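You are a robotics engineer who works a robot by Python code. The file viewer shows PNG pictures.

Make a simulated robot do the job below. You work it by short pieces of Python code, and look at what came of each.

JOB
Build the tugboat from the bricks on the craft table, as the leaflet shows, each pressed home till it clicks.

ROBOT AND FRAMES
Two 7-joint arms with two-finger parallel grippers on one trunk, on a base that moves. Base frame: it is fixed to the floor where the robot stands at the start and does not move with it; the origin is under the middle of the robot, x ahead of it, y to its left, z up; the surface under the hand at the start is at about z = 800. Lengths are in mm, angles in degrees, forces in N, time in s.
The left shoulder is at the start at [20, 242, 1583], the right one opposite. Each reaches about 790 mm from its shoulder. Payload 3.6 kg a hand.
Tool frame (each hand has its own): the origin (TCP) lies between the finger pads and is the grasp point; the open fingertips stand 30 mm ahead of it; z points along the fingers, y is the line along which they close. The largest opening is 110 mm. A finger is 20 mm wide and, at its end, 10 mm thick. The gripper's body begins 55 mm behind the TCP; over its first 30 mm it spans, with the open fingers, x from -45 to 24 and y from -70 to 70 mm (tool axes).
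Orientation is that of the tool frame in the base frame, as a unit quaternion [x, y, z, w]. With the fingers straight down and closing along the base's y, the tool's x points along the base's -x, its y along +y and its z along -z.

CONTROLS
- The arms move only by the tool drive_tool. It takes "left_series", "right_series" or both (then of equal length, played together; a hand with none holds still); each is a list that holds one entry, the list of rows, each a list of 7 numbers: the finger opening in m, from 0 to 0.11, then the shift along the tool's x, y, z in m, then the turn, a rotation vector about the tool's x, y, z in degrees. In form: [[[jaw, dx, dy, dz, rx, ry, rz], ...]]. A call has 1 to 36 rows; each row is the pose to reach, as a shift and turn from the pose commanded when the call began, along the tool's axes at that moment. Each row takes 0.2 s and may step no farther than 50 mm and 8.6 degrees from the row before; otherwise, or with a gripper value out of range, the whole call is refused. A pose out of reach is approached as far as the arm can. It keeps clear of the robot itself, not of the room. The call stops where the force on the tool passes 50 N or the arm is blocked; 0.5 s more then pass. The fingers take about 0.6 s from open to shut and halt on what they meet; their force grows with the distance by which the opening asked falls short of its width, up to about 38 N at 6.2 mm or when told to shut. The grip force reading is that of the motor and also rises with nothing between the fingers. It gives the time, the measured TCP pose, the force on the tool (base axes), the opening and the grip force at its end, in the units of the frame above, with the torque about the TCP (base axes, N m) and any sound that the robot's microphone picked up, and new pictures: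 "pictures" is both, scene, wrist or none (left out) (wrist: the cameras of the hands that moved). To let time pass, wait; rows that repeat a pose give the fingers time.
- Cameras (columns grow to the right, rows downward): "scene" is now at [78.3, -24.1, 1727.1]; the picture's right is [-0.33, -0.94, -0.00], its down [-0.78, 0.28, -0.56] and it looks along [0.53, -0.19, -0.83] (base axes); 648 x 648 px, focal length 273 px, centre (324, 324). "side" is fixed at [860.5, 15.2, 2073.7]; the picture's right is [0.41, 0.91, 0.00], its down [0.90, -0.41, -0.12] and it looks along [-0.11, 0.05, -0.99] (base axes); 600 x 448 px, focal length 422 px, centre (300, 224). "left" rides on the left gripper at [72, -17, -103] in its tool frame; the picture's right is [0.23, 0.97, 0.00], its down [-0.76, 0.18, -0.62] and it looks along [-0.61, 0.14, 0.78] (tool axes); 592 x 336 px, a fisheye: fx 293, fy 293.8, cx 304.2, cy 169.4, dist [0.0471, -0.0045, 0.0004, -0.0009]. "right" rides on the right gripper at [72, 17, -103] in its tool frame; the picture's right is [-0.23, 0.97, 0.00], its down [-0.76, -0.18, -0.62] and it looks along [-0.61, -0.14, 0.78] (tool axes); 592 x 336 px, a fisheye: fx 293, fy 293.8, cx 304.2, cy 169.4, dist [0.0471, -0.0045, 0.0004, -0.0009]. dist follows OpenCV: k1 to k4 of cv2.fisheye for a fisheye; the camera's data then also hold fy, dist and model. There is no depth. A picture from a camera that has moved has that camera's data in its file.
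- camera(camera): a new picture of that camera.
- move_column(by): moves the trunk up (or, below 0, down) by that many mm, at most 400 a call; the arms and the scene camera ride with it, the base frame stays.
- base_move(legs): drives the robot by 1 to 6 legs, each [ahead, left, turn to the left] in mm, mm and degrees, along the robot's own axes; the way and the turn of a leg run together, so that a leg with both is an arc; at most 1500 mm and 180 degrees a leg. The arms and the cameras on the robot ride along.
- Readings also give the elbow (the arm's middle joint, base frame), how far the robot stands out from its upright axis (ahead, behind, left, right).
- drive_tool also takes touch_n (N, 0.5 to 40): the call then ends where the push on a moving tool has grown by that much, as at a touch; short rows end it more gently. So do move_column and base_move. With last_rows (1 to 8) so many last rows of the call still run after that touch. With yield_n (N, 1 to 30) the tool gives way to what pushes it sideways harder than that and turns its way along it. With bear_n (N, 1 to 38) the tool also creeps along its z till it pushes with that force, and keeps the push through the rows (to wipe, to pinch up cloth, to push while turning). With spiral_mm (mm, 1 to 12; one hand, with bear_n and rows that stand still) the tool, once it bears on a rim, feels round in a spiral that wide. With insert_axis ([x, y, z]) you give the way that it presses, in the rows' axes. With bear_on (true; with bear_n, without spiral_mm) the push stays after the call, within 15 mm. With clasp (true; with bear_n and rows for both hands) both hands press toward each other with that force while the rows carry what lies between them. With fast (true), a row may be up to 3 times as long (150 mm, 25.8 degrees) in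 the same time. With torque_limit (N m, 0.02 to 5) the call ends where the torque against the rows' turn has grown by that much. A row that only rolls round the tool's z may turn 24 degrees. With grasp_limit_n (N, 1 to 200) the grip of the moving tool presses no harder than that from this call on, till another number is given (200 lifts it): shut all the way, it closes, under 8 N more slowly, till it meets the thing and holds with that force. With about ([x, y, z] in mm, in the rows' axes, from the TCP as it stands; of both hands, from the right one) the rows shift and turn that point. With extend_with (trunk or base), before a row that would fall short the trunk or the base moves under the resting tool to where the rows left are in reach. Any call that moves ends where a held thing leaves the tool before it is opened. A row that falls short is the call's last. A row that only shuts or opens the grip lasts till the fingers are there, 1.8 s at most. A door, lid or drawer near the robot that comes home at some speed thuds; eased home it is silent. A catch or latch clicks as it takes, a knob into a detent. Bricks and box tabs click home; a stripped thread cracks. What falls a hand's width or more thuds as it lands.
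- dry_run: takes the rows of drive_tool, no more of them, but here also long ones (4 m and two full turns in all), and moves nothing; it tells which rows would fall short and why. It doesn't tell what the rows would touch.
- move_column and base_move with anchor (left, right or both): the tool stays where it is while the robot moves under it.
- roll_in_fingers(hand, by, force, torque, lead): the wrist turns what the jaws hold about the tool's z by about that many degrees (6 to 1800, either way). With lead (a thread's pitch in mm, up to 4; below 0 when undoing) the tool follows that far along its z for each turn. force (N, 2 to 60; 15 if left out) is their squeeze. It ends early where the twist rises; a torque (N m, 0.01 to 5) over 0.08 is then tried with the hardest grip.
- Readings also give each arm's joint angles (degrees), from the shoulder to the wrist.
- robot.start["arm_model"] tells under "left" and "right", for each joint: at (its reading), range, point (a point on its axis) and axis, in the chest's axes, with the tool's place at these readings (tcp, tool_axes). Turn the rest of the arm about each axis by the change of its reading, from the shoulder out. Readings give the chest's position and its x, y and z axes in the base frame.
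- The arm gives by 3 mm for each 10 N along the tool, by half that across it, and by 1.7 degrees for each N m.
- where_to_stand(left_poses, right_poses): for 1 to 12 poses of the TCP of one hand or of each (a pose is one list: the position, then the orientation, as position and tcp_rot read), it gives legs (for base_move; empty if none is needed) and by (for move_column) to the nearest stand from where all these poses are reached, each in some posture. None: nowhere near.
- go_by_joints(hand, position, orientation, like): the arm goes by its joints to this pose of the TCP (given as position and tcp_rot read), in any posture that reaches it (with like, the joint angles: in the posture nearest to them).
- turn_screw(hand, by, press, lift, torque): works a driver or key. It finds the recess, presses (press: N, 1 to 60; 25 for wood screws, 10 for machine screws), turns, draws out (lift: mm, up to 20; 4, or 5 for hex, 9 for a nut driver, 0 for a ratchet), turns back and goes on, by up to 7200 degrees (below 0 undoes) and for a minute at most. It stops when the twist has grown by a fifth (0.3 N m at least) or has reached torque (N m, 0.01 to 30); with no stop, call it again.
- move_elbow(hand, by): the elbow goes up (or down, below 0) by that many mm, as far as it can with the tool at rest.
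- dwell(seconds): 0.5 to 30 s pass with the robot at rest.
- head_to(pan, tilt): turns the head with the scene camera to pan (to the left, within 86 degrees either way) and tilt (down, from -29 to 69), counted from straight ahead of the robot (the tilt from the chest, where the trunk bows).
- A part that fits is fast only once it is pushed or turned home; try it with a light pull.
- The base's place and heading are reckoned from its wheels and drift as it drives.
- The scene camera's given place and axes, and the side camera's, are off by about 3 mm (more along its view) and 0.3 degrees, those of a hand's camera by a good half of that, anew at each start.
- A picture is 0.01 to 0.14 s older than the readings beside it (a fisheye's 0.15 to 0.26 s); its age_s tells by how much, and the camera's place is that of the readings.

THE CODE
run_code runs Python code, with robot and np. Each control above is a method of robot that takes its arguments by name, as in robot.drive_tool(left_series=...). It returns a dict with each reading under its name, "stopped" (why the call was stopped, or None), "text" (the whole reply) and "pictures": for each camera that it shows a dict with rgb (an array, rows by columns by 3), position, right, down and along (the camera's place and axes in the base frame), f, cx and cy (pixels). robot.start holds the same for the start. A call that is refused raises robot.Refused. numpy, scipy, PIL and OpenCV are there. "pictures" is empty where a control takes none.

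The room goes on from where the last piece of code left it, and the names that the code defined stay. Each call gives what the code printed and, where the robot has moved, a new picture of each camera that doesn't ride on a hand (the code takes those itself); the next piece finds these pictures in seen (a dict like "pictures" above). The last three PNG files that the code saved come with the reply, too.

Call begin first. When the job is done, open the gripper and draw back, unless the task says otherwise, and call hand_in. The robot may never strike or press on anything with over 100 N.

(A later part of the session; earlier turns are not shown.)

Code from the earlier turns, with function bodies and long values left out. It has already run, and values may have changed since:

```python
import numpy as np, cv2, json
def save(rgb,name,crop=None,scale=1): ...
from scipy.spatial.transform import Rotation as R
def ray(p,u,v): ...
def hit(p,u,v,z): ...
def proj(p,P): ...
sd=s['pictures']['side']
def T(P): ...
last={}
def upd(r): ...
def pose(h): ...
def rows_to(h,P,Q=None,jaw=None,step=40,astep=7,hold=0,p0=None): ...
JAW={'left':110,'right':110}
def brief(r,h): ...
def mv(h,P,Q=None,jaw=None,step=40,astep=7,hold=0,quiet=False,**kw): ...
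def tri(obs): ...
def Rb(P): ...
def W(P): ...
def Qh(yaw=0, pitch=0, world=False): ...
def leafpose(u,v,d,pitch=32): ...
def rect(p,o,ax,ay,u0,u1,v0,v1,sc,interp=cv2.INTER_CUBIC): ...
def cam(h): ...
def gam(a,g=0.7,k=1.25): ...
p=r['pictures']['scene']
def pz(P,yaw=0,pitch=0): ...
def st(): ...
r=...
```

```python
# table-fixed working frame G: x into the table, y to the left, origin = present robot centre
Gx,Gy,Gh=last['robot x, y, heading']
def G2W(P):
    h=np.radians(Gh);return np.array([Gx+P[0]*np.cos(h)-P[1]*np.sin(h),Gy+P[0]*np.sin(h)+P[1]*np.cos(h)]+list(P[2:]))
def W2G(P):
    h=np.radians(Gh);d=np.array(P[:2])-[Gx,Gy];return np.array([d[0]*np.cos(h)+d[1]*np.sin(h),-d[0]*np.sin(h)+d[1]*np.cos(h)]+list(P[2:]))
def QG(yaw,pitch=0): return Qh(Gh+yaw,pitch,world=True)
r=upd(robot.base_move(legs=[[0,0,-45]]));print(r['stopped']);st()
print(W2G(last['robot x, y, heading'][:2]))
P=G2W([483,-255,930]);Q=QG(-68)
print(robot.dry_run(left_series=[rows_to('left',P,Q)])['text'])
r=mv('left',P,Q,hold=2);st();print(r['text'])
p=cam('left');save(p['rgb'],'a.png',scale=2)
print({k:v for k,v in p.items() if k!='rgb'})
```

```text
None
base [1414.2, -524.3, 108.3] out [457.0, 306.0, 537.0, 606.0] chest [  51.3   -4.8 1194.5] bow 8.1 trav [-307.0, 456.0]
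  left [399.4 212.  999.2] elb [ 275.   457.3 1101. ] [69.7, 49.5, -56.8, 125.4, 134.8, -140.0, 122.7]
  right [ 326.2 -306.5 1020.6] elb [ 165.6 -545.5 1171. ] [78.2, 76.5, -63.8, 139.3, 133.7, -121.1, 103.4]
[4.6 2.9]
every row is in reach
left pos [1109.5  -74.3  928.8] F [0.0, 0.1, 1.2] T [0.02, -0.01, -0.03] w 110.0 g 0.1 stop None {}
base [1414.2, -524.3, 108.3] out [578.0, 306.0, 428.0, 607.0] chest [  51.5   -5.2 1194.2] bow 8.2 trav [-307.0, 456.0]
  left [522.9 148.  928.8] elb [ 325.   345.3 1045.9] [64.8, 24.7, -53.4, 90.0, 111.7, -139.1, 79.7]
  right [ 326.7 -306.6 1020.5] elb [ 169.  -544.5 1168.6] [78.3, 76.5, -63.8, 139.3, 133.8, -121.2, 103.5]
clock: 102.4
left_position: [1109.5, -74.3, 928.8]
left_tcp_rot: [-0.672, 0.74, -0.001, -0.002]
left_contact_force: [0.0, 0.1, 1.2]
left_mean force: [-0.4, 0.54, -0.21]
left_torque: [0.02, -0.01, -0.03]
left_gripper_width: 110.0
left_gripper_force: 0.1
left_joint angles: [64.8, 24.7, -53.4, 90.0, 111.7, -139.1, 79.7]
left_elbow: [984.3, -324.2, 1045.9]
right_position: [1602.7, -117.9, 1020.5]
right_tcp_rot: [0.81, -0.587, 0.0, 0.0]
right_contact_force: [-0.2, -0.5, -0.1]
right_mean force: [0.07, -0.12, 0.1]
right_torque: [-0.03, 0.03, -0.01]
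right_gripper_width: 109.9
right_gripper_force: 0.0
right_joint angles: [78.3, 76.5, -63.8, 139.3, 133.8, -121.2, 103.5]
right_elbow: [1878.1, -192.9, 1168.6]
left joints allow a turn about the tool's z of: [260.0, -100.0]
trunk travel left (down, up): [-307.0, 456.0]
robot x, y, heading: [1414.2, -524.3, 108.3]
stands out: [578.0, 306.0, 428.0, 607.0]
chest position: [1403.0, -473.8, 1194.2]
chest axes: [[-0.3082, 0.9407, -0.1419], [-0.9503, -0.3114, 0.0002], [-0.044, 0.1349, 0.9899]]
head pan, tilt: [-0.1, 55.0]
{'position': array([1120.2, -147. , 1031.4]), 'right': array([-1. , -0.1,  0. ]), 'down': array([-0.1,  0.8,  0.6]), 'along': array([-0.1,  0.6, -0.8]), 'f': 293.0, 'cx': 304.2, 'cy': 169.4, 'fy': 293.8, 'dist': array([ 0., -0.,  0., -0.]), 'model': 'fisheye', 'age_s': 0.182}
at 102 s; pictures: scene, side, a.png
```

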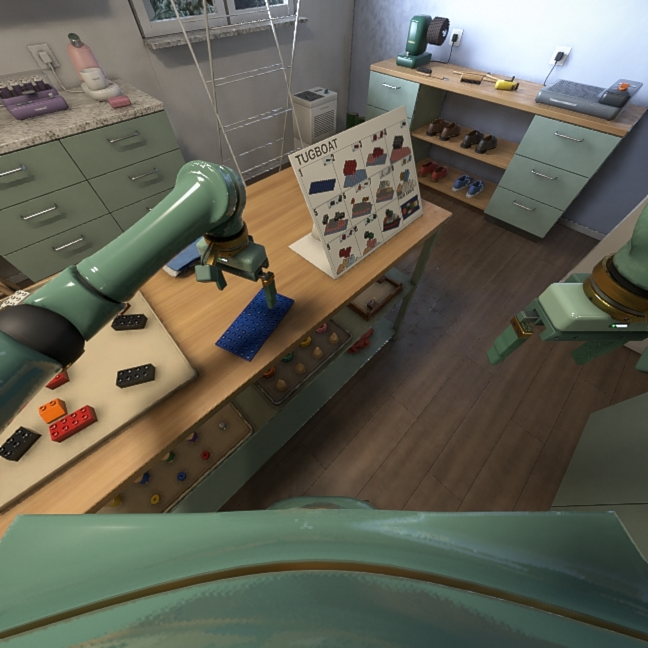

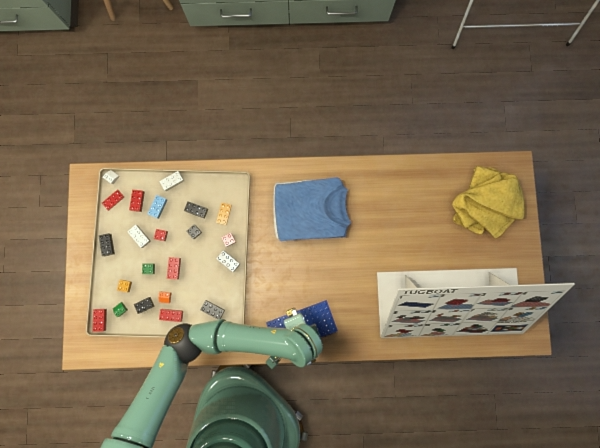

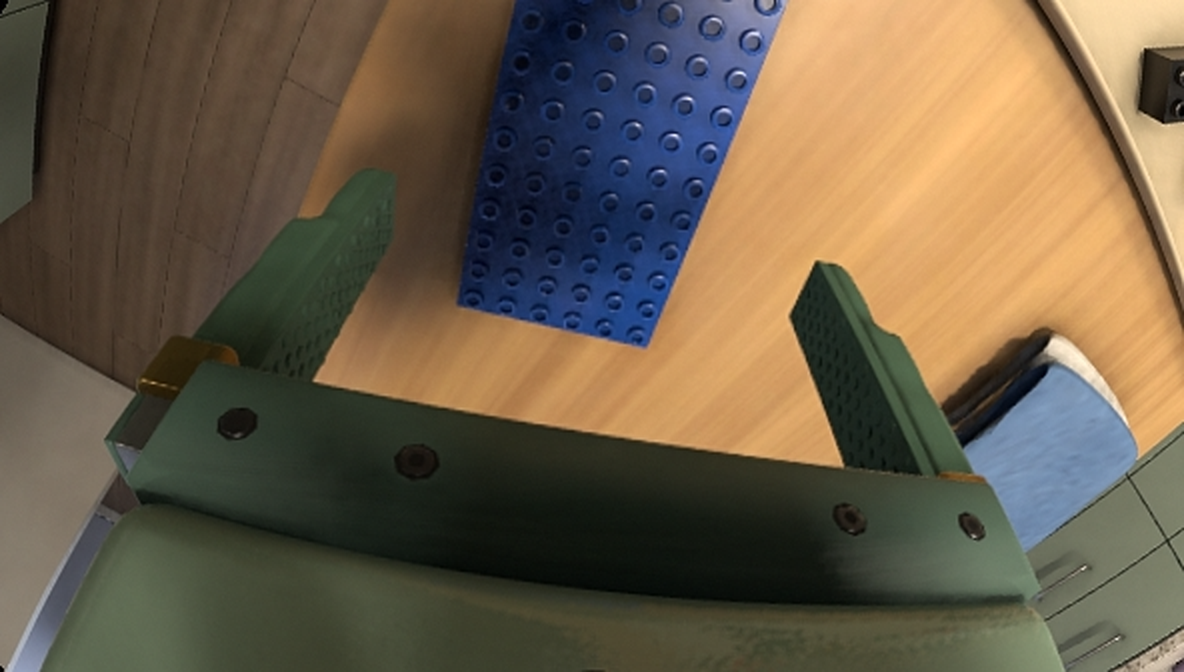

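```python
def shot(h='left',n=3):
    ps=[cam(h) for _ in range(n)]
    p=dict(ps[-1]);p['rgb']=np.mean([q['rgb'] for q in ps],0).astype(np.float32)
    p['tcp']=np.array(last[h+'_position']);p['q']=np.array(last[h+'_tcp_rot']);p['w']=last[h+'_gripper_width']
    return p
def settle(t=0.6): return upd(robot.dwell(seconds=t))
PC=G2W([483,-255,806])
cal=[]
for yaw,z,off,pitch in [(-68,930,45,0),(-68,870,30,0),(-23,880,25,0),(20,870,15,0),(20,950,30,0),(-68,990,60,0),(-113,880,25,0),(-158,870,15,0),(-158,950,30,0),(-203,880,25,0),(-245,880,30,0)]:
    Q=QG(yaw,pitch);P=PC+Q.apply([off,0,0]);P[2]=z
    t=robot.dry_run(left_series=[rows_to('left',P,Q)])['text']
    if 'every row' not in t: print(yaw,z,t);continue
    r=mv('left',P,Q,hold=2,quiet=True);settle()
    if r['stopped']: print(r['text']);break
    p=shot();cal.append(p)
    q=R.from_quat(p['q']);Rc=np.array([p['right'],p['down'],p['along']]).T
    print(yaw,z,'err',p['tcp']-P,np.round((Q.inv()*q).as_rotvec(degrees=True),2),'cam',np.round(q.inv().apply(p['position']-p['tcp']),2),[round(x,2) for x in (q.inv()*R.from_matrix(Rc)).as_rotvec(degrees=True)],last['left_joint angles'])
def sheet(ims,cols):
    ims=[np.asarray(i).astype(np.uint8) for i in ims]
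    while len(ims)%cols: ims.append(np.zeros_like(ims[0]))
    return np.vstack([np.hstack(ims[i:i+cols]) for i in range(0,len(ims),cols)])
save(sheet([p['rgb'] for p in cal],3),'a.png')
```

```text
-68 930 err [ 0.5 -0.6  0.9] [ 0.2 -0.4 -0.1] cam [  71.7  -17.7 -102.5] [np.float64(-32.47), np.float64(-25.82), np.float64(73.96)] [62.8, 32.5, -55.4, 102.6, 115.1, -137.4, 85.0]
-68 870 err [-1.  -0.4  0.5] [ 0.   0.2 -0. ] cam [  70.3  -17.3 -102.9] [np.float64(-32.55), np.float64(-25.77), np.float64(73.77)] [54.3, 26.7, -50.8, 94.2, 100.7, -133.1, 73.7]
-23 880 err [ 0.7 -0.6  0.5] [0.1 0.1 0.4] cam [  72.1  -18.3 -101.9] [np.float64(-32.37), np.float64(-25.8), np.float64(73.77)] [58.6, 25.2, -55.8, 92.7, 101.8, -130.3, 120.3]
20 870 err [0.7 0.2 0.3] [-0.1 -0.2 -0.1] cam [  72.5  -19.4 -102.9] [np.float64(-32.52), np.float64(-25.74), np.float64(73.73)] [60.7, 23.1, -57.7, 86.6, 98.8, -126.2, 159.0]
20 950 err [-0.4  0.4 -0.7] [ 0.2  0.1 -0. ] cam [  72.8  -18.2 -101.6] [np.float64(-32.45), np.float64(-25.81), np.float64(73.71)] [74.2, 26.1, -65.6, 92.3, 115.1, -129.3, 170.0]
-68 990 err [-0.   1.5  0.5] [ 0.   0.2 -0.2] cam [  72.9  -17.1 -102.4] [np.float64(-32.51), np.float64(-25.8), np.float64(73.75)] [73.4, 36.7, -60.0, 107.1, 128.9, -140.3, 93.2]
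-113 880 err [ 0.5 -1.   0.1] [0.1 0.  0.3] cam [  70.5  -17.1 -102.1] [np.float64(-32.53), np.float64(-25.67), np.float64(73.71)] [54.0, 24.7, -46.0, 90.8, 100.8, -137.3, 26.6]
-158 870 err [-0.3 -0.3 -1.2] [-0.2  0.1 -0.3] cam [  72.2  -16.8 -102.4] [np.float64(-32.52), np.float64(-25.87), np.float64(73.71)] [53.0, 19.8, -42.3, 85.3, 95.0, -137.2, -22.3]
-158 950 err [ 1.3 -0.2  1.9] [ 0.1 -0.1  0. ] cam [  71.9  -15.7 -102.1] [np.float64(-32.4), np.float64(-25.75), np.float64(73.97)] [67.5, 27.2, -52.2, 88.2, 115.2, -140.8, -12.5]
-203 880 err [-1.6  0.2 -0.6] [-0.   0.3 -0. ] cam [  72.3  -14.8 -102.6] [np.float64(-32.62), np.float64(-25.78), np.float64(73.85)] [56.6, 18.0, -43.2, 79.9, 94.4, -135.6, -70.2]
-245 880 err [2.3 1.  0. ] [ 0.1 -0.2  0.2] cam [  73.4  -17.2 -102.4] [np.float64(-32.63), np.float64(-25.8), np.float64(73.89)] [57.4, 14.0, -42.9, 76.6, 92.7, -136.5, -112.0]
at 128 s; pictures: scene, side, a.png
```

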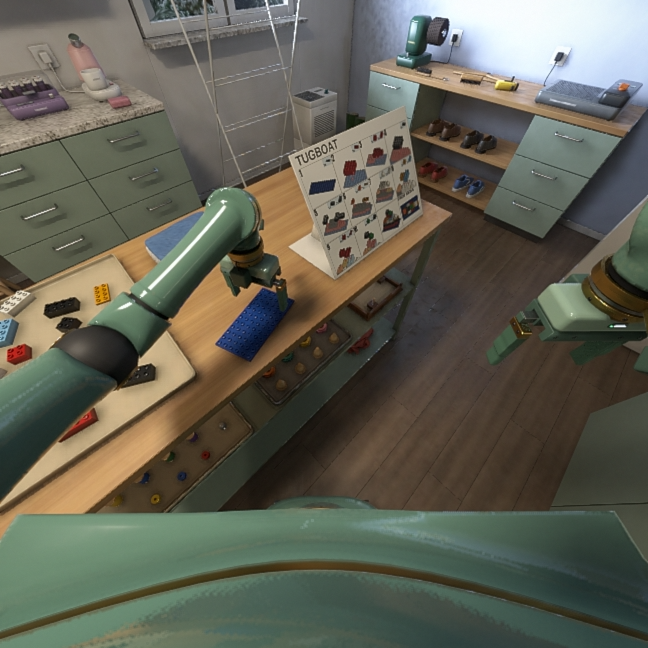

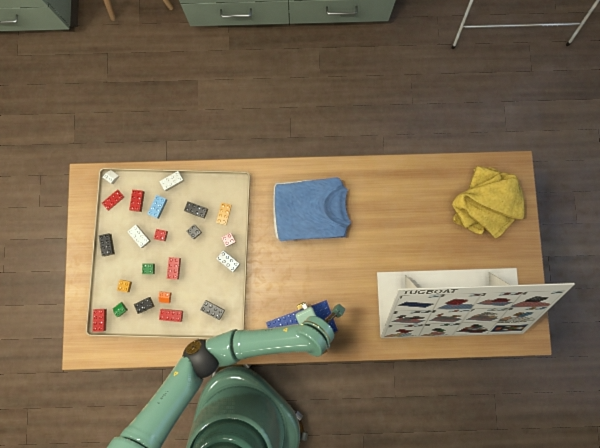

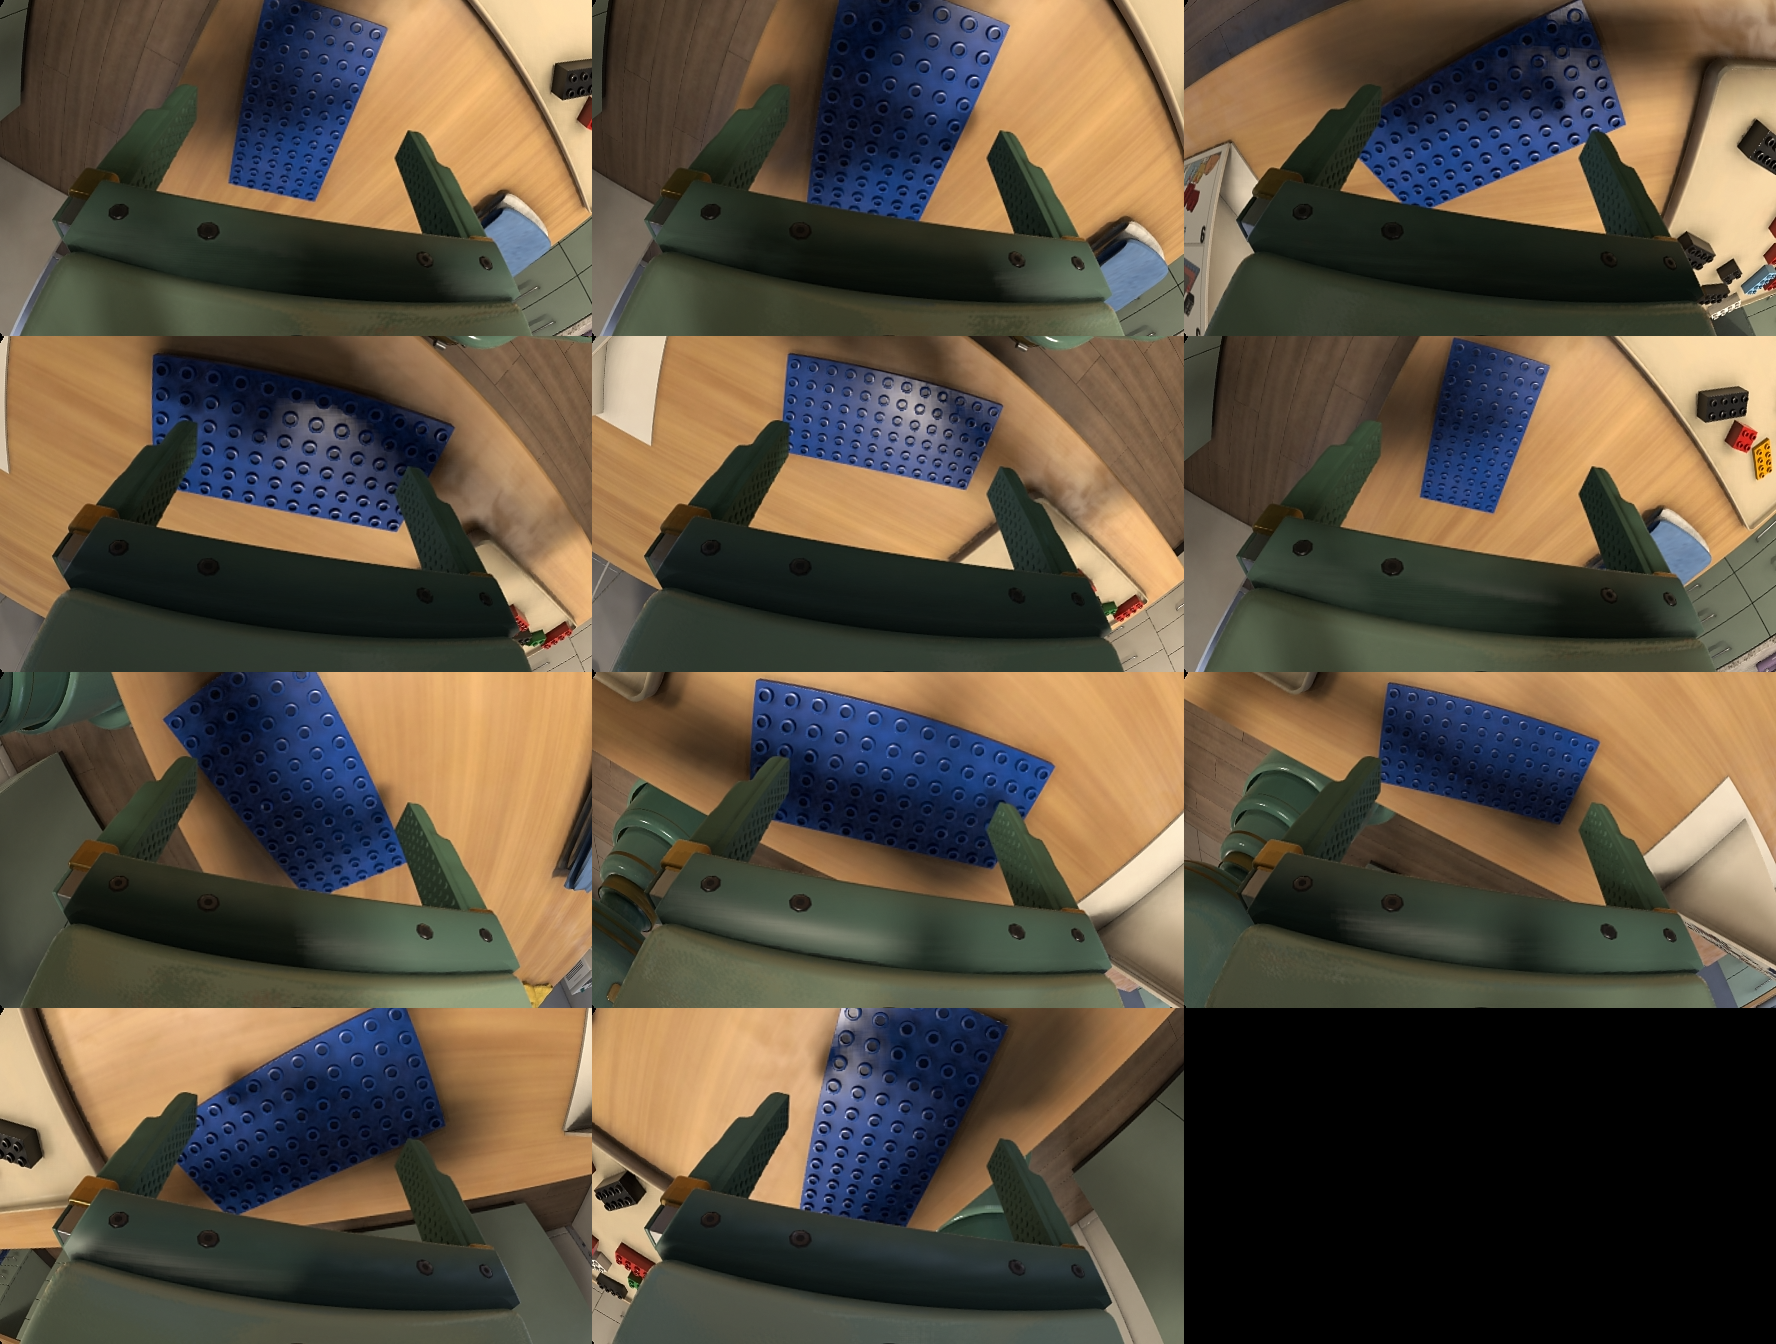

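```python
lib=r'''
import numpy as np, cv2
from scipy.spatial.transform import Rotation as R
from scipy.optimize import least_squares
from scipy.ndimage import map_coordinates, gaussian_filter1d
from scipy.spatial import ConvexHull
FX,FY,CX,CY=293.0,293.8,304.2,169.4;KD=[0.0471,-0.0045,0.0004,-0.0009]
def pc(c):
    r=np.hypot(c[:,0],c[:,1]);th=np.arctan2(r,c[:,2]);k=KD
    td=th*(1+k[0]*th**2+k[1]*th**4+k[2]*th**6+k[3]*th**8);sc=td/np.maximum(r,1e-9)
    return np.stack([CX+FX*c[:,0]*sc,CY+FY*c[:,1]*sc],1)
def H(Rm=None,t=None):
    M=np.eye(4)
    if Rm is not None: M[:3,:3]=Rm.as_matrix() if isinstance(Rm,R) else Rm
    if t is not None: M[:3,3]=t
    return M
def Hv(v): return H(R.from_rotvec(v[3:6],degrees=True),v[:3])
def vH(M): return np.r_[M[:3,3],R.from_matrix(M[:3,:3]).as_rotvec(degrees=True)]
def Hz(x,y,z,yaw): return H(R.from_euler('z',yaw,degrees=True),[x,y,z])
def ap(M,P): return np.asarray(P,float)@M[:3,:3].T+M[:3,3]
inv=np.linalg.inv
def camH(p):
    return H(R.from_matrix(np.array([p['right'],p['down'],p['along']]).T),p['position'])
class Cvx:
    def __init__(s,V,name=None):
        s.V=np.array(V,float);s.name=name;h=ConvexHull(s.V)
        E=np.unique(np.round(h.equations,6),axis=0);s.N=E[:,:3];s.D=E[:,3]
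        on=np.abs(s.V@s.N.T+s.D)<1e-3;s.edges=[]
        for i in range(len(s.V)):
            for j in range(i):
                f=np.where(on[i]&on[j])[0]
                if len(f)==2: s.edges.append((i,j,f[0],f[1]))
    def moved(s,M): return Cvx(ap(M,s.V),s.name)
    def blocks(s,C,P,grow=0.0,eps=0.3):
        # is the segment C->P cut by this body
        d=P-C;L=np.linalg.norm(d,axis=1);d=d/L[:,None]
        a=s.N@C+s.D-grow;b=d@s.N.T
        with np.errstate(divide='ignore',invalid='ignore'): t=-a/b
        t0=np.max(np.where(b<0,t,-1e9),1);t1=np.min(np.where(b>0,t,1e9),1)
        return (t0<t1)&(t0<L-eps)&(t1>0)
def box(x0,x1,y0,y1,z0,z1,name=None): return Cvx([[x,y,z] for x in(x0,x1) for y in(y0,y1) for z in(z0,z1)],name)
def samples(part,C,step=1.5,end=1.5,crease=False):
    out=[];fr=part.N@C+part.D>0;cen=part.V.mean(0)
    for k,(i,j,f,g) in enumerate(part.edges):
        if fr[f]!=fr[g] or (crease and fr[f] and fr[g]):
            a,b=part.V[i],part.V[j];L=np.linalg.norm(b-a)
            if L<2*end+.5: continue
            n=max(2,int((L-2*end)/step))
            for t in np.linspace(end,L-end,n): out.append(np.r_[a+(b-a)*t/L,(b-a)/L,cen,k,fr[f] and fr[g]])
    return np.array(out).reshape(-1,11)
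def normals(M,S):
    uv=pc(ap(M,S[:,:3]));t=pc(ap(M,S[:,:3]+S[:,3:6]*.1))-uv;t/=np.linalg.norm(t,axis=1)[:,None]
    n=np.stack([t[:,1],-t[:,0]],1);d=S[:,6:9]-S[:,:3];d/=np.linalg.norm(d,axis=1)[:,None]
    inn=pc(ap(M,S[:,:3]+d*.1))-uv;n*=-np.sign((n*inn).sum(1))[:,None]
    return uv,n
def search(img,uv,n,rng,w=None,thr=8):
    ts=np.arange(-rng-2,rng+2.01,.25);tn=np.stack([n[:,1],-n[:,0]],1)
    pr=0
    for o in(-.8,0,.8):
        X=uv[:,None,:]+ts[None,:,None]*n[:,None,:]+o*tn[:,None,:]
        pr=pr+np.stack([map_coordinates(img[...,c],[X[...,1],X[...,0]],order=1,mode='nearest') for c in range(3)],-1)/3
    g=gaussian_filter1d(pr,2.6,axis=1,order=1)*4
    m=np.linalg.norm(g,axis=2) if w is None else (g*np.asarray(w,float).reshape(-1,1,3)).sum(2)
    mm=m*np.exp(-.5*(ts/(1.2*rng))**2);mm[:,:8]=-1;mm[:,-8:]=-1
    k=mm.argmax(1);ii=np.arange(len(k))
    for _ in range(3): k=np.clip(k+(m[ii,k+1]>m[ii,k])*1-((m[ii,k-1]>m[ii,k])&(m[ii,k-1]>m[ii,k+1]))*1,2,len(ts)-3)
    a,b,c=m[ii,k-1],m[ii,k],m[ii,k+1];den=a-2*b+c
    off=ts[k]+.25*np.clip(np.where(den<-1e-9,.5*(a-c)/np.minimum(den,-1e-9),0),-1,1)
    ok=(b>thr)&(np.abs(off)<rng)&(b>=a)&(b>=c)
    return uv+off[:,None]*n,ok,b
def inimg(uv,m=4): return (uv[:,0]>m)&(uv[:,0]<591-m)&(uv[:,1]>m)&(uv[:,1]<335-m)
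'''
open('/workdir/runs/start0/vis.py','w').write(lib);exec(lib)
MN=H(R.from_rotvec([-32.51,-25.78,73.80],degrees=True),[72,-17,-102.4])  # mount as given (camera in tool)
def gripper(w):
    return [box(-11,11,s*w/2 if s>0 else -w/2-16,w/2+16 if s>0 else -w/2,-60,31) for s in(1,-1)]+[box(-45,24,-75,75,-90,-55)]
def gripblock(Mc,P,w,grow=2):
    # Mc: object->camera
    Pt=ap(MN@Mc,P);C=MN[:3,3]
    return np.any([g.blocks(C,Pt,grow) for g in gripper(w)],0)
plate=box(-95.9,95.9,-47.9,47.9,0,6.4,'plate')
def plate_obs(p,Mc,rng):
    C=inv(Mc)[:3,3];S=samples(plate,C,2);uv,n=normals(Mc,S)
    k=inimg(uv)&~gripblock(Mc,S[:,:3],p['w'],3);S,uv,n=S[k],uv[k],n[k]
    q,ok,b=search(p['rgb'],uv,n,rng,w=[.8,.3,-.5],thr=5)
    return S[ok],q[ok],n[ok]
PL=Hz(PC[0],PC[1],800,Gh-68)
Ms=[]
for p in cal:
    Mc=inv(camH(p))@PL
    for rng,nf in((14,3),(8,3),(4,6),(2,6),(1.5,6)):
        S,q,n=plate_obs(p,Mc,rng)
        def mk(x): return Mc@(Hz(x[0],x[1],0,x[2]) if nf==3 else Hv(x))
        f=lambda x:((pc(ap(mk(x),S[:,:3]))-q)*n).sum(1)
        o=least_squares(f,np.zeros(nf),loss='cauchy',f_scale=max(.25,rng/6));Mc=mk(o.x)
    Ms.append(Mc);v=camH(p)@Mc
    print(len(S),np.round(np.median(np.abs(o.fun)),2).item(),[round(x,2) for x in v[:3,3].tolist()],[round(x,2) for x in R.from_matrix(v[:3,:3]).as_euler('ZYX',degrees=True).tolist()])
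```

```text
201 0.05 [1110.34, -69.46, 799.56] [81.32, 0.13, -2.43]
146 0.06 [1110.64, -68.81, 797.65] [81.52, 0.08, 7.57]
137 0.07 [1108.49, -69.31, 799.07] [81.36, -0.1, -1.96]
194 0.14 [1108.29, -67.6, 799.27] [82.46, 1.2, -1.23]
253 0.08 [1109.17, -69.14, 798.06] [81.57, 0.19, -0.31]
275 0.06 [1109.45, -69.57, 798.7] [81.56, 0.12, -0.22]
138 0.06 [1110.84, -68.82, 799.54] [81.49, -0.18, -0.2]
214 0.05 [1109.64, -71.04, 798.57] [81.54, 0.05, 0.41]
259 0.06 [1111.09, -70.93, 798.86] [81.46, -0.31, 0.45]
153 0.07 [1109.8, -70.74, 799.81] [81.54, -0.28, 0.77]
149 0.07 [1109.11, -70.09, 798.16] [81.54, -0.29, -3.73]
at 128 s; pictures: none, as the robot has not moved
```

```python
obs=[plate_obs(p,Mc,1.5) for p,Mc in zip(cal,Ms)]
def tcpH(p): return H(R.from_quat(p['q']),p['tcp'])
def solve(src,noise):
    def f(x):
        D=Hv(x[:6]);PLx=Hz(*x[6:10]);res=[]
        for i,(p,(S,q,n)) in enumerate(zip(cal,obs)):
            Tt=camH(p)@inv(MN) if src=='cam' else tcpH(p)
            if noise:
                e=x[11+6*i:17+6*i];Tt=Tt@Hv(e);res.append(e/np.array([.7]*3+[.1]*3)*.3)
            Mc=inv(Tt@D@MN)@PLx
            res.append(((pc(ap(Mc,S[:,:3]))-q)*n).sum(1)+x[10])
        return np.concatenate(res)
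    x0=np.r_[np.zeros(6),1109.7,-69.7,799,81.5,0,np.zeros(6*len(cal) if noise else 0)]
    o=least_squares(f,x0,loss='soft_l1',f_scale=.5)
    print(src,noise,'med',round(float(np.median(np.abs(o.fun))),3),[round(v,2) for v in o.x[:11].tolist()])
    if noise: print(np.array2string(o.x[11:].reshape(-1,6),precision=2))
    return o.x
for src in('cam','tcp'):
    for nz in(0,1): X=solve(src,nz)
```

```text
cam 0 med 0.331 [0.79, 0.8, -36.39, -0.24, -0.19, 1.46, 1109.71, -69.83, 836.43, 80.04, -0.29]
cam 1 med 0.074 [1.1, 1.15, -100.38, 0.02, -0.24, 1.25, 1109.63, -69.75, 899.87, 80.25, -0.17]
[[-1.05  0.18 -0.31 -0.02  0.07 -0.16]
 [ 0.6  -0.12  0.07 -0.01  0.12  0.02]
 [ 0.42 -1.9  -1.13 -0.8  -0.11 -0.29]
 [-0.18  1.1   0.42  0.94 -0.83  0.8 ]
 [-0.12 -0.39 -0.75  0.05  0.09  0.03]
 [-0.22  0.13  0.39 -0.04  0.02  0.07]
 [ 0.92 -0.65  0.65  0.03  0.15 -0.04]
 [-0.71  0.79 -0.57 -0.03 -0.04  0.05]
 [ 0.89  0.38  0.05  0.14  0.01 -0.08]
 [ 0.28  0.02  0.45 -0.11 -0.06 -0.01]
 [-0.99 -0.13  0.44  0.01 -0.03  0.06]]
tcp 0 med 0.418 [0.06, 0.31, -94.59, -0.07, 0.48, 0.67, 1109.17, -71.13, 893.77, 80.83, -0.25]
tcp 1 med 0.074 [1.44, 0.24, -81.73, 0.05, -0.24, -0.22, 1108.81, -70.8, 881.21, 81.72, -0.16]
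[[-0.52 -0.27 -0.39 -0.01  0.08 -0.01]
 [-0.4   0.42 -0.48 -0.    0.11 -0.02]
 [ 0.59 -2.14 -0.51 -0.69 -0.07 -0.3 ]
 [-0.19  0.63 -0.07  0.87 -0.86  0.71]
 [-0.35 -0.27  0.06  0.1   0.08 -0.05]
 [ 1.31  0.09  0.32 -0.03  0.02  0.03]
 [ 0.32 -0.56  1.    0.    0.16 -0.15]
 [-0.29  0.32 -0.66  0.   -0.11 -0.02]
 [ 1.31  0.58  0.51  0.09  0.07  0.05]
 [-0.18  1.28  0.07 -0.21 -0.06  0.01]
 [-0.97 -0.82  0.27  0.01 -0.05  0.12]]
at 128 s; pictures: none, as the robot has not moved
```

```python
good=[0,1,4,5,6,7,8,9,10]
def meanH(p):
    a=camH(p)@inv(MN);b=tcpH(p);return a@Hv(vH(inv(a)@b)*np.array([.5,.5,.5,.3,.3,.3]))
def f(x):
    D=Hv(x[:6]);PLx=Hz(*x[6:10]);res=[x[:6]/np.array([1.5,1.5,1.5,.17,.17,.17])*.3]
    for j,i in enumerate(good):
        p=cal[i];S,q,n=obs[i];e=x[11+6*j:17+6*j];res.append(e/np.array([.5]*3+[.07]*3)*.3)
        Mc=inv(meanH(p)@Hv(e)@D@MN)@PLx
        res.append(((pc(ap(Mc,S[:,:3]))-q)*n).sum(1)+x[10])
    return np.concatenate(res)
o=least_squares(f,np.r_[np.zeros(6),1109.7,-69.7,799,81.5,0,np.zeros(6*len(good))],loss='soft_l1',f_scale=.5)
print([round(v,2) for v in o.x[:11].tolist()]);print(np.array2string(o.x[11:].reshape(-1,6),precision=2))
MT=Hv(o.x[:6])@MN   # true camera in tool
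PL=Hz(*o.x[6:10]);DIL=-o.x[10]
# commanded-pose tracking
CMD={}
def measH(h='left'): return H(R.from_quat(last[h+'_tcp_rot']),last[h+'_position'])
CMD['left']=meanH(cal[-1]);CMD['right']=measH('right')
def resync(h='left',g=1.0,gr=None):
    e=vH(inv(CMD[h])@measH(h));gr=g if gr is None else gr
    CMD[h]=CMD[h]@Hv(e*np.array([g]*3+[gr]*3));return e
def rowsH(h,Tg,jaw=None,step=40,astep=7,hold=0,T0=None):
    T0=CMD[h] if T0 is None else T0
    return rows_to(h,Tg[:3,3],R.from_matrix(Tg[:3,:3]),jaw,step,astep,hold,p0=(T0[:3,3],R.from_matrix(T0[:3,:3])))
def go(Tg,h='left',jaw=None,step=40,astep=7,hold=1,quiet=True,check=True,gain=.25,**kw):
    if jaw is not None: JAW[h]=jaw
    rows=rowsH(h,Tg,None,step,astep,hold);assert len(rows)<=36,len(rows)
    if check:
        t=robot.dry_run(**{h+'_series':[rows]})['text']
        if 'every row' not in t: raise RuntimeError(t)
    r=upd(robot.drive_tool(**{h+'_series':[rows]},**kw))
    CMD[h]=Tg.copy();e=vH(inv(CMD[h])@measH(h))
    if r['stopped'] or np.linalg.norm(e[:3])>4 or np.linalg.norm(e[3:])>1:
        print('!! stop/dev',r['stopped'],e);resync(h)
        if r['stopped'] and 'touch_n' not in kw: raise RuntimeError(r['text'])
    else: resync(h,gain)
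    if not quiet: brief(r,h)
    return r
def TG(x,y,z,yaw,pitch=0): return H(QG(yaw,pitch),G2W([x,y,z]))
def snap(n=3):
    p=shot('left',n);a=meanH(p);p['T']=a@Hv(vH(inv(a)@CMD['left'])*.4);p['C']=p['T']@MT
    p['position']=p['C'][:3,3];p['right'],p['down'],p['along']=p['C'][:3,:3].T
    return p
go(TG(483,-230,960,-130));go(TG(500,-100,980,-40))
tv=[]
for x,y,z,yaw in [(560,30,980,0),(560,250,980,0),(740,250,980,0),(740,40,980,0)]:
    go(TG(x,y,z,yaw));settle();tv.append(snap());print(vH(inv(CMD['left'])@measH()),last['left_joint angles'])
save(sheet([cv2.resize(p['rgb'],None,fx=1.5,fy=1.5,interpolation=cv2.INTER_CUBIC).clip(0,255) for p in tv],2),'a.png')
```

```text
[1.03, 0.51, 0.04, 0.04, -0.16, 0.01, 1109.34, -70.27, 799.49, 81.47, -0.17]
[[-0.11 -0.03 -0.38 -0.01  0.01 -0.1 ]
 [-0.11 -0.08 -0.23 -0.    0.05  0.02]
 [-0.19  0.04 -0.36  0.03  0.02  0.01]
 [ 0.34 -0.25  0.24  0.   -0.01  0.06]
 [ 0.35 -0.56  0.78  0.02  0.08 -0.05]
 [-0.44  0.32 -0.66 -0.03 -0.11  0.04]
 [ 1.09  0.66  0.22  0.06  0.   -0.04]
 [-0.15  0.4   0.12 -0.1  -0.04 -0.01]
 [-0.27 -0.39  0.31  0.02 -0.05  0.07]]
[-0.7  1.   0.6  0.1  0.1  0.1] [77.4, 85.1, -72.1, 119.6, 121.3, -107.1, 112.5]
[-0.5  2.3  1.6  0.1  0.1  0.1] [78.6, 119.9, -84.3, 116.7, 120.4, -90.1, 67.5]
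[-0.3 -0.9 -0.3  0.1  0.1  0.1] [77.0, 89.1, -73.1, 65.7, 124.2, -104.1, 53.3]
[0.  0.6 0.2 0.1 0.1 0.1] [86.5, 68.1, -76.3, 69.7, 121.1, -111.0, 81.2]
at 144 s; pictures: scene, side, a.png
```

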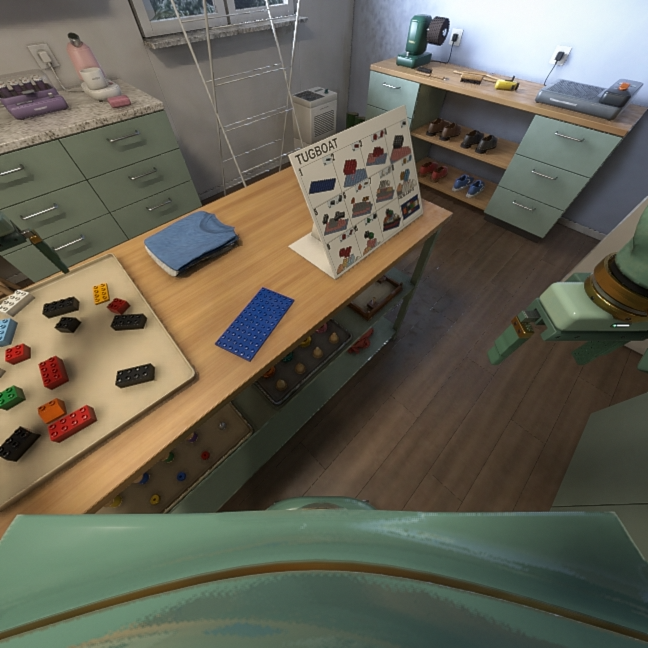

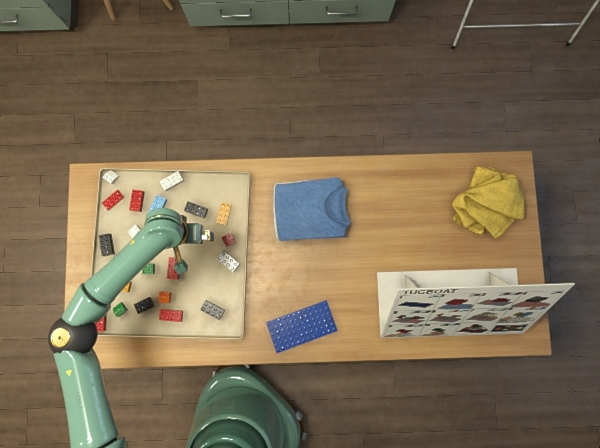

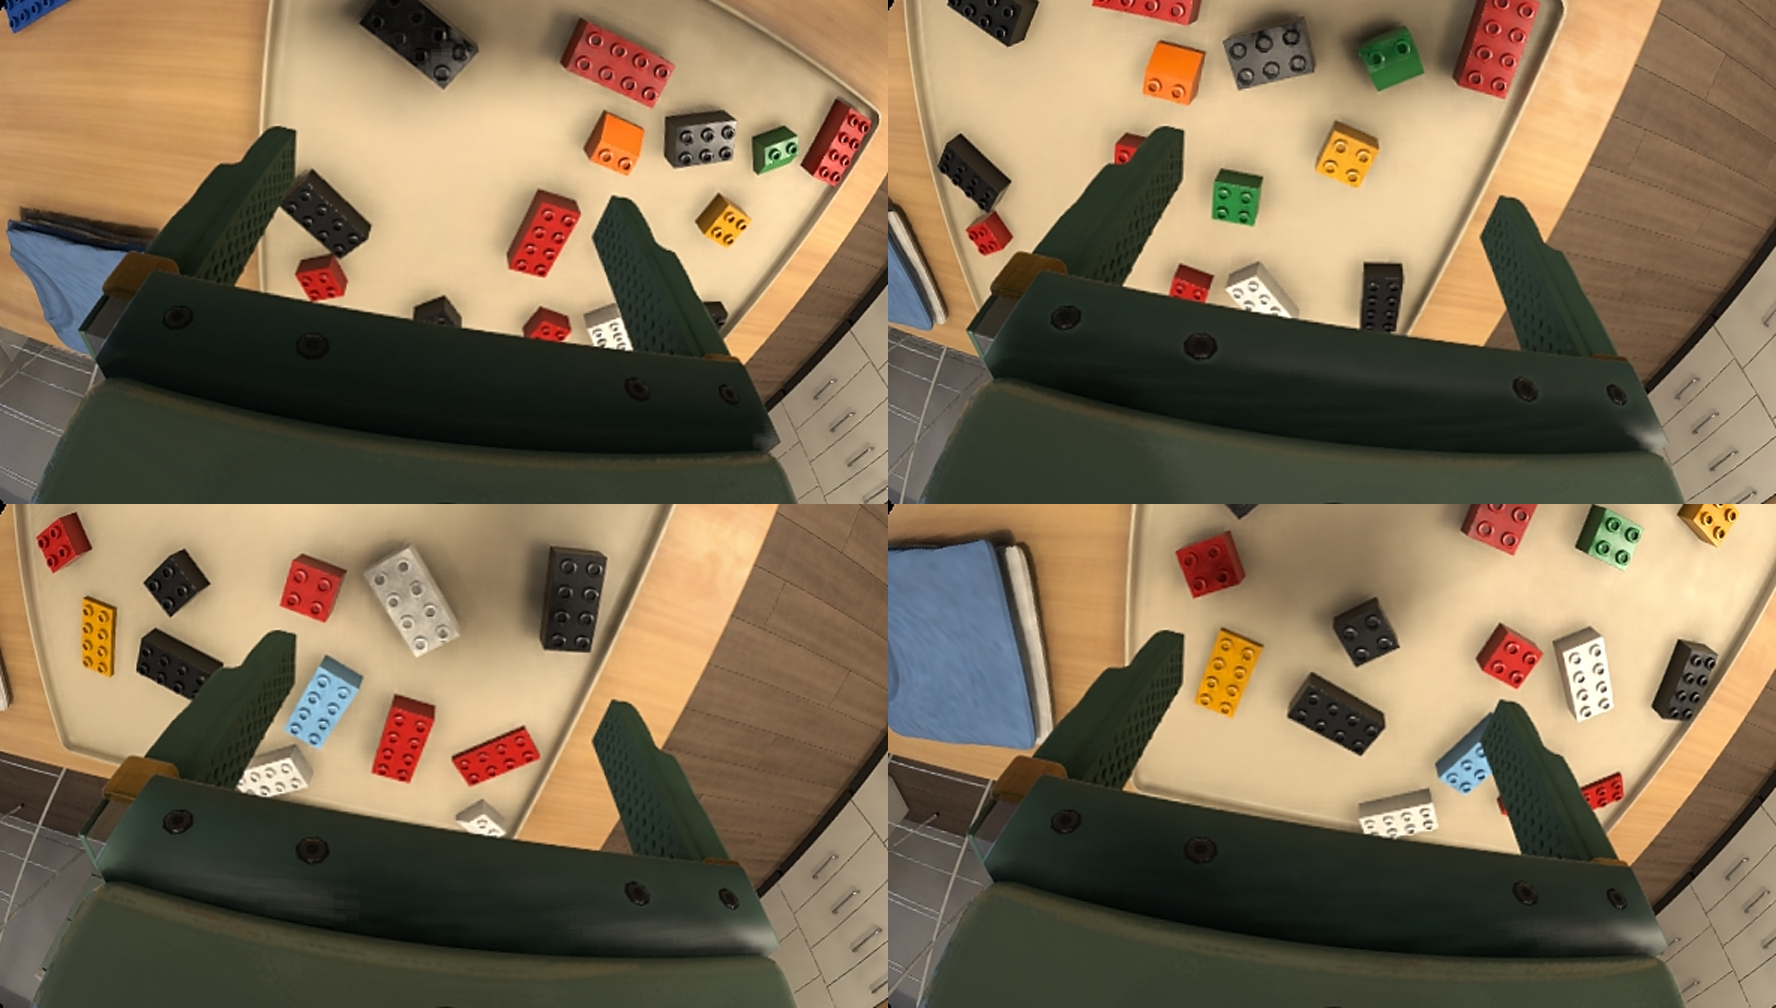

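```python
def mkpart(kind):
    # centred, long axis x, bottom z=0; slopes fall toward +x
    if kind=='s':
        V=[[x,y,z] for y in(-15.9,15.9) for x,z in((-15.9,0),(15.9,0),(15.9,3.4),(0,19.2),(-15.9,19.2))]
        return dict(body=Cvx(V),studs=[(-8,y,19.2) for y in(-8,8)],n=2,h=19.2,kind=kind)
    n=int(kind[1]);h=19.2 if kind[0]=='b' else 6.4
    return dict(body=box(-8*n+.1,8*n-.1,-15.9,15.9,0,h),studs=[(-8*n+8+16*i,y,h) for i in range(n) for y in(-8,8)],n=n,h=h,kind=kind)
PARTS={k:mkpart(k) for k in('b2','b3','b4','p4','s')}
def studcvx(x,y,z): return Cvx([[x+4.9*np.cos(a),y+4.9*np.sin(a),z+dz] for a in np.arange(8)*np.pi/4+np.pi/8 for dz in(0,3.6)])
for k,v in PARTS.items(): v['sc']=[studcvx(*q) for q in v['studs']]
inv0=dict(wslope=('s',203,147,-55),wfar=('b4',446,163,-30),rplate=('p4',212,240,-40),rfar=('b4',305,242,97),blue=('b4',388,268,114),kfar=('b4',544,279,23),yplate=('p4',656,296,105),k2=('b2',536,367,42),r2a=('b2',402,379,10),w2=('b4',314,385,52),kleft=('b4',184,420,82),r2b=('b2',673,398,-28),kright=('b4',671,485,40),g2=('b2',351,514,0),rmid=('b4',453,513,94),y2=('b2',255,584,12),oslope=('s',418,628,93),k3=('b3',335,662,-25),gslope=('s',238,679,-125),rnear=('b4',443,701,3),knear=('b4',610,680,27),rcorner=('b4',156,721,91))
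def side2G(u,v,z):
    a,b=T(hit(sd,u/4+60,v/4+140,z));return np.array([995-a,450-b])
B={}
for n,(k,u,v,an) in inv0.items():
    z=803+PARTS[k]['h'];c=side2G(u,v,z);d=side2G(u+20*np.cos(np.radians(an)),v+20*np.sin(np.radians(an)),z)-c
    P=G2W([*c,803]);B[n]=dict(kind=k,M=Hz(*P,Gh+np.degrees(np.arctan2(d[1],d[0]))))
def draw(p,items,sc=2,crop=None,studs=True,g=1.0):
    im=cv2.resize((255*(np.clip(p['rgb'],0,255)/255)**g).astype(np.float32),None,fx=sc,fy=sc,interpolation=cv2.INTER_CUBIC).clip(0,255).astype(np.uint8)
    for part,Mc,col in items:
        b=part['body'];C=inv(Mc)[:3,3];fr=b.N@C+b.D>0
        if ap(Mc,[[0,0,0]])[0,2]<20: continue
        def line(P,closed=False):
            uv=(pc(ap(Mc,P))+.5)*sc-.5;cv2.polylines(im,[(uv*16).astype(np.int32)],closed,col,1,cv2.LINE_AA,4)
        for i,j,f,g_ in b.edges:
            if fr[f] or fr[g_]: line(np.linspace(b.V[i],b.V[j],12))
        if studs:
            for x,y,z in part['studs']: line([[x+4.8*np.cos(a),y+4.8*np.sin(a),z+3.4] for a in np.linspace(0,6.283,20)])
    if crop: im=im[int(crop[1]*sc):int(crop[3]*sc),int(crop[0]*sc):int(crop[2]*sc)]
    return im
def drawB(p,sc=1.5,**k): return draw(p,[(PARTS[b['kind']],inv(p['C'])@b['M'],(0,255,255)) for b in B.values()],sc,**k)
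save(sheet([drawB(p) for p in tv],2),'a.png')
```

```text
at 144 s; pictures: a.png
```

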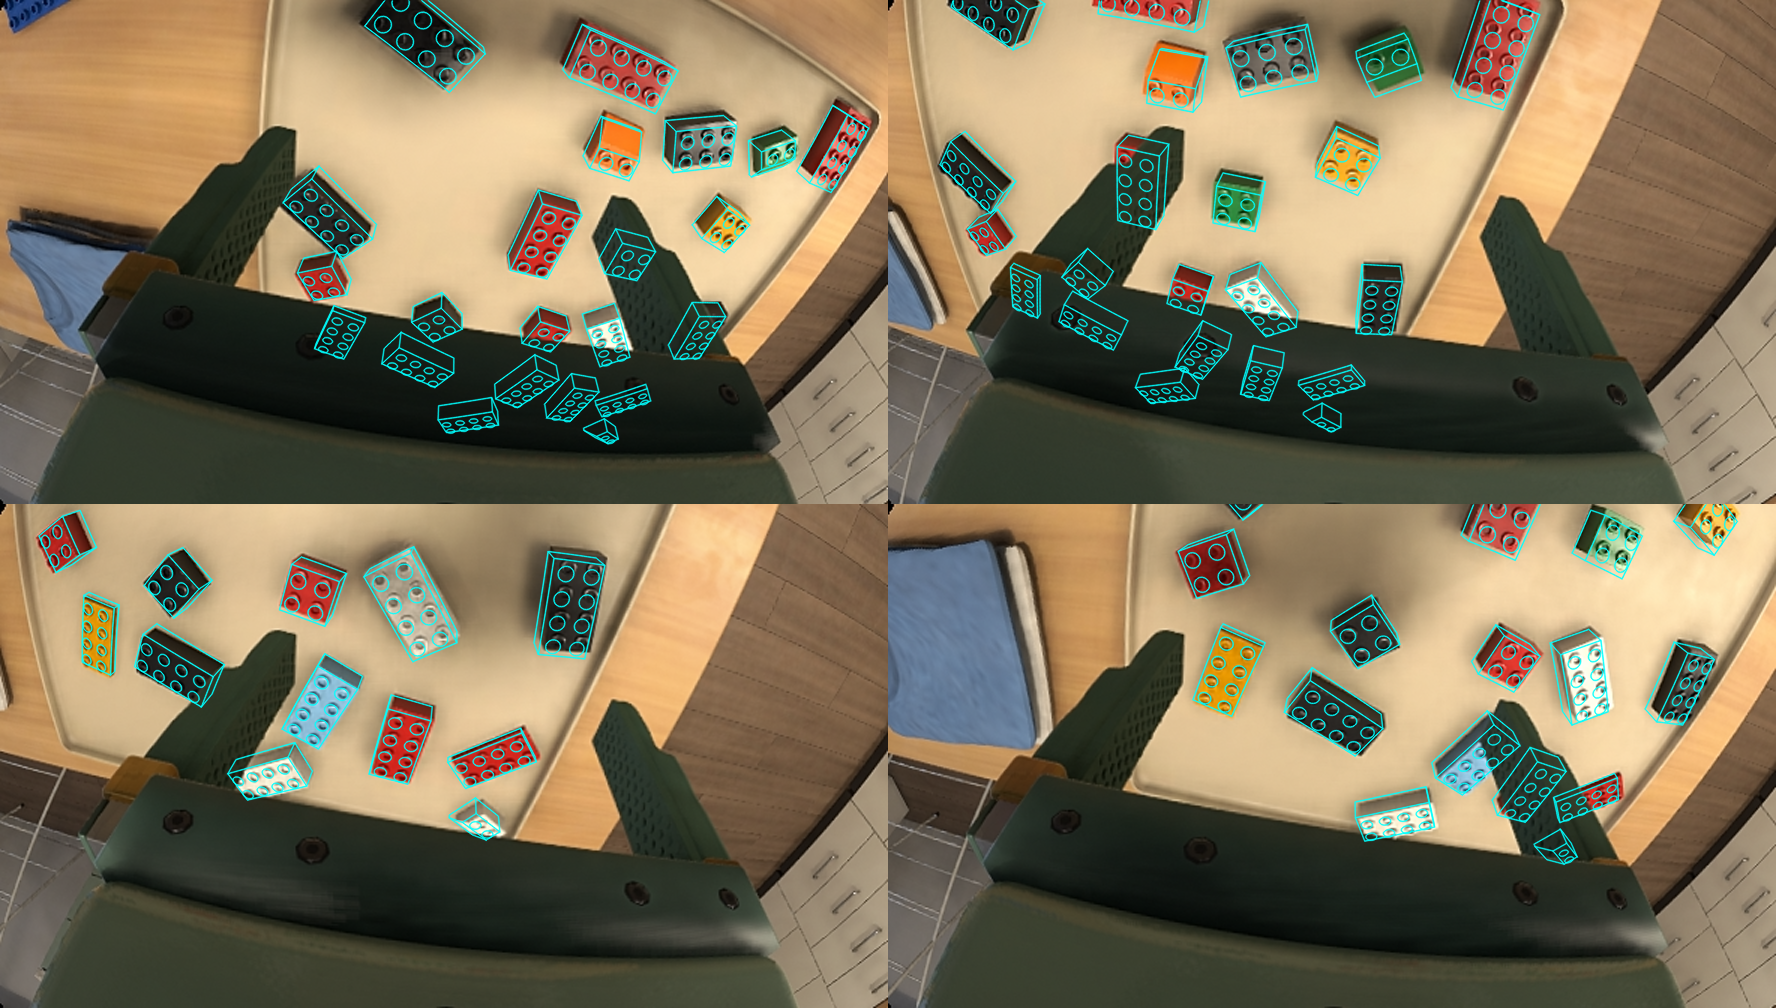

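```python
def gripblock(Mc,P,w,grow=2):
    Pt=ap(MT@Mc,P);C=MT[:3,3]
    return np.any([g.blocks(C,Pt,grow) for g in gripper(w)],0)
def part_obs(p,part,Mc,rng,occ=(),w=None,crease=False,grow=2.5,thr=6,step=1.2):
    C=inv(Mc)[:3,3];S=samples(part['body'],C,step,crease=crease)
    uv,n=normals(Mc,S);k=inimg(uv)&(ap(Mc,S[:,:3])[:,2]>20)&~gripblock(Mc,S[:,:3],p['w'],grow)
    for sc_ in part['sc']: k&=~sc_.blocks(C,S[:,:3],.5)
    for o,Mo in occ:   # Mo: occluder -> camera
        A=inv(Mo)@Mc;Co=inv(Mo)[:3,3];k&=~o.blocks(Co,ap(A,S[:,:3]),1.0)
    S,uv,n=S[k],uv[k],n[k]
    if len(S)==0: return S,uv,n
    q,ok,b=search(p['rgb'],uv,n,rng,w=w,thr=thr)
    return S[ok],q[ok],n[ok]
def fitpart(part,M,views,zs=1e-3,rngs=(6,4,2.5,1.5),occ=(),w=None,**k):
    # M object->world (or ->tool with views' C=MT); zs: prior sigma on z
    M0=M.copy();x=np.zeros(4)
    for rng in rngs:
        ob=[(p,)+part_obs(p,part,inv(p['C'])@M0@Hz(*x),rng,[(o,inv(p['C'])@Mo) for o,Mo in occ],w,**k) for p in views]
        ob=[o for o in ob if len(o[1])]
        if sum(len(o[1]) for o in ob)<10: return M,dict(n=0)
        def f(x):
            return np.concatenate([((pc(ap(inv(p['C'])@M0@Hz(*x),S[:,:3]))-q)*n).sum(1)+DIL*(1-S[:,10]) for p,S,q,n in ob]+[[x[2]/zs*.5],x[[0,1,3]]*.005])
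        o=least_squares(f,x,loss='cauchy',f_scale=max(.3,rng/5));x=o.x
    r=o.fun[:-4]
    return M0@Hz(*x),dict(n=len(r),med=round(float(np.median(np.abs(r))),2),inl=round(float(np.mean(np.abs(r)<.6)),2),d=[round(v,2) for v in x.tolist()])
def yawof(M): return np.degrees(np.arctan2(M[1,0],M[0,0]))
def wrap(a): return (a+180)%360-180
def showB(n): M=B[n]['M'];return [round(v,1) for v in W2G(M[:3,3]).tolist()]+[round(float(wrap(yawof(M)-Gh)),1)]
for n,b in B.items():
    M,i=fitpart(PARTS[b['kind']],b['M'],tv,zs=3);b['M']=M;print(n,showB(n),i)
save(sheet([drawB(p) for p in tv],2),'a.png')
```

```text
wslope [945.5, 318.8, 803.0, -34.3] {'n': 17, 'med': 0.06, 'inl': 1.0, 'd': [-3.41, 4.71, 0.0, -0.32]}
wfar [927.1, 131.4, 805.4, -60.0] {'n': 116, 'med': 0.09, 'inl': 0.99, 'd': [-2.46, 0.25, 2.42, 0.57]}
rplate [872.7, 312.7, 804.2, -48.7] {'n': 184, 'med': 0.22, 'inl': 0.82, 'd': [-4.42, -1.28, 1.23, 1.22]}
rfar [871.8, 236.6, 799.1, 173.2] {'n': 166, 'med': 0.12, 'inl': 1.0, 'd': [-1.08, -2.11, -3.93, -0.85]}
blue [846.5, 173.4, 806.6, 156.7] {'n': 197, 'med': 0.12, 'inl': 0.72, 'd': [2.82, -0.37, 3.57, 0.15]}
kfar [838.1, 56.5, 803.9, -110.3] {'n': 268, 'med': 0.29, 'inl': 0.68, 'd': [-1.76, 0.14, 0.95, 4.32]}
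yplate [825.9, -26.6, 803.8, 165.6] {'n': 271, 'med': 0.56, 'inl': 0.53, 'd': [-2.0, -0.47, 0.75, 0.99]}
k2 [770.4, 61.5, 804.6, -141.2] {'n': 230, 'med': 0.43, 'inl': 0.63, 'd': [-0.01, -0.83, 1.58, -8.19]}
r2a [761.6, 161.4, 805.4, -104.4] {'n': 278, 'med': 0.35, 'inl': 0.72, 'd': [-0.08, -3.39, 2.44, -2.79]}
w2 [758.6, 226.4, 805.0, -139.2] {'n': 366, 'med': 0.2, 'inl': 0.79, 'd': [2.71, -2.63, 1.98, 2.92]}
kleft [734.2, 322.6, 805.7, -168.2] {'n': 413, 'med': 0.3, 'inl': 0.67, 'd': [4.67, -1.39, 2.69, 2.4]}
r2b [745.7, -42.8, 805.2, -63.7] {'n': 324, 'med': 0.31, 'inl': 0.64, 'd': [2.03, -0.17, 2.22, -0.39]}
kright [682.3, -43.2, 803.5, -129.5] {'n': 276, 'med': 0.21, 'inl': 0.78, 'd': [2.07, 4.14, 0.52, 1.61]}
g2 [661.3, 195.7, 805.0, -91.7] {'n': 201, 'med': 0.27, 'inl': 0.79, 'd': [1.51, -4.64, 2.0, -0.02]}
rmid [662.0, 119.7, 804.5, 175.7] {'n': 237, 'med': 0.37, 'inl': 0.68, 'd': [2.46, 2.38, 1.46, -0.67]}
y2 [611.4, 264.9, 804.6, -101.5] {'n': 284, 'med': 0.32, 'inl': 0.77, 'd': [3.13, -4.88, 1.58, 1.87]}
oslope [576.5, 145.1, 804.9, 173.1] {'n': 219, 'med': 0.25, 'inl': 0.78, 'd': [4.96, 2.1, 1.9, -4.37]}
k3 [554.2, 205.0, 804.2, -64.7] {'n': 265, 'med': 0.29, 'inl': 0.74, 'd': [0.25, -5.14, 1.16, 1.82]}
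gslope [543.9, 277.3, 805.2, 37.6] {'n': 219, 'med': 0.14, 'inl': 0.74, 'd': [-4.09, 2.49, 2.19, 1.87]}
rnear [526.7, 127.3, 795.3, -95.9] {'n': 219, 'med': 0.09, 'inl': 0.86, 'd': [1.14, -1.87, -7.7, -1.33]}
knear [539.5, 2.9, 801.7, -118.1] {'n': 208, 'med': 0.11, 'inl': 0.83, 'd': [3.65, 1.2, -1.31, -0.12]}
rcorner [514.5, 342.7, 797.4, -179.2] {'n': 243, 'med': 0.15, 'inl': 0.81, 'd': [5.76, -6.12, -5.56, 0.18]}
at 144 s; pictures: a.png
```

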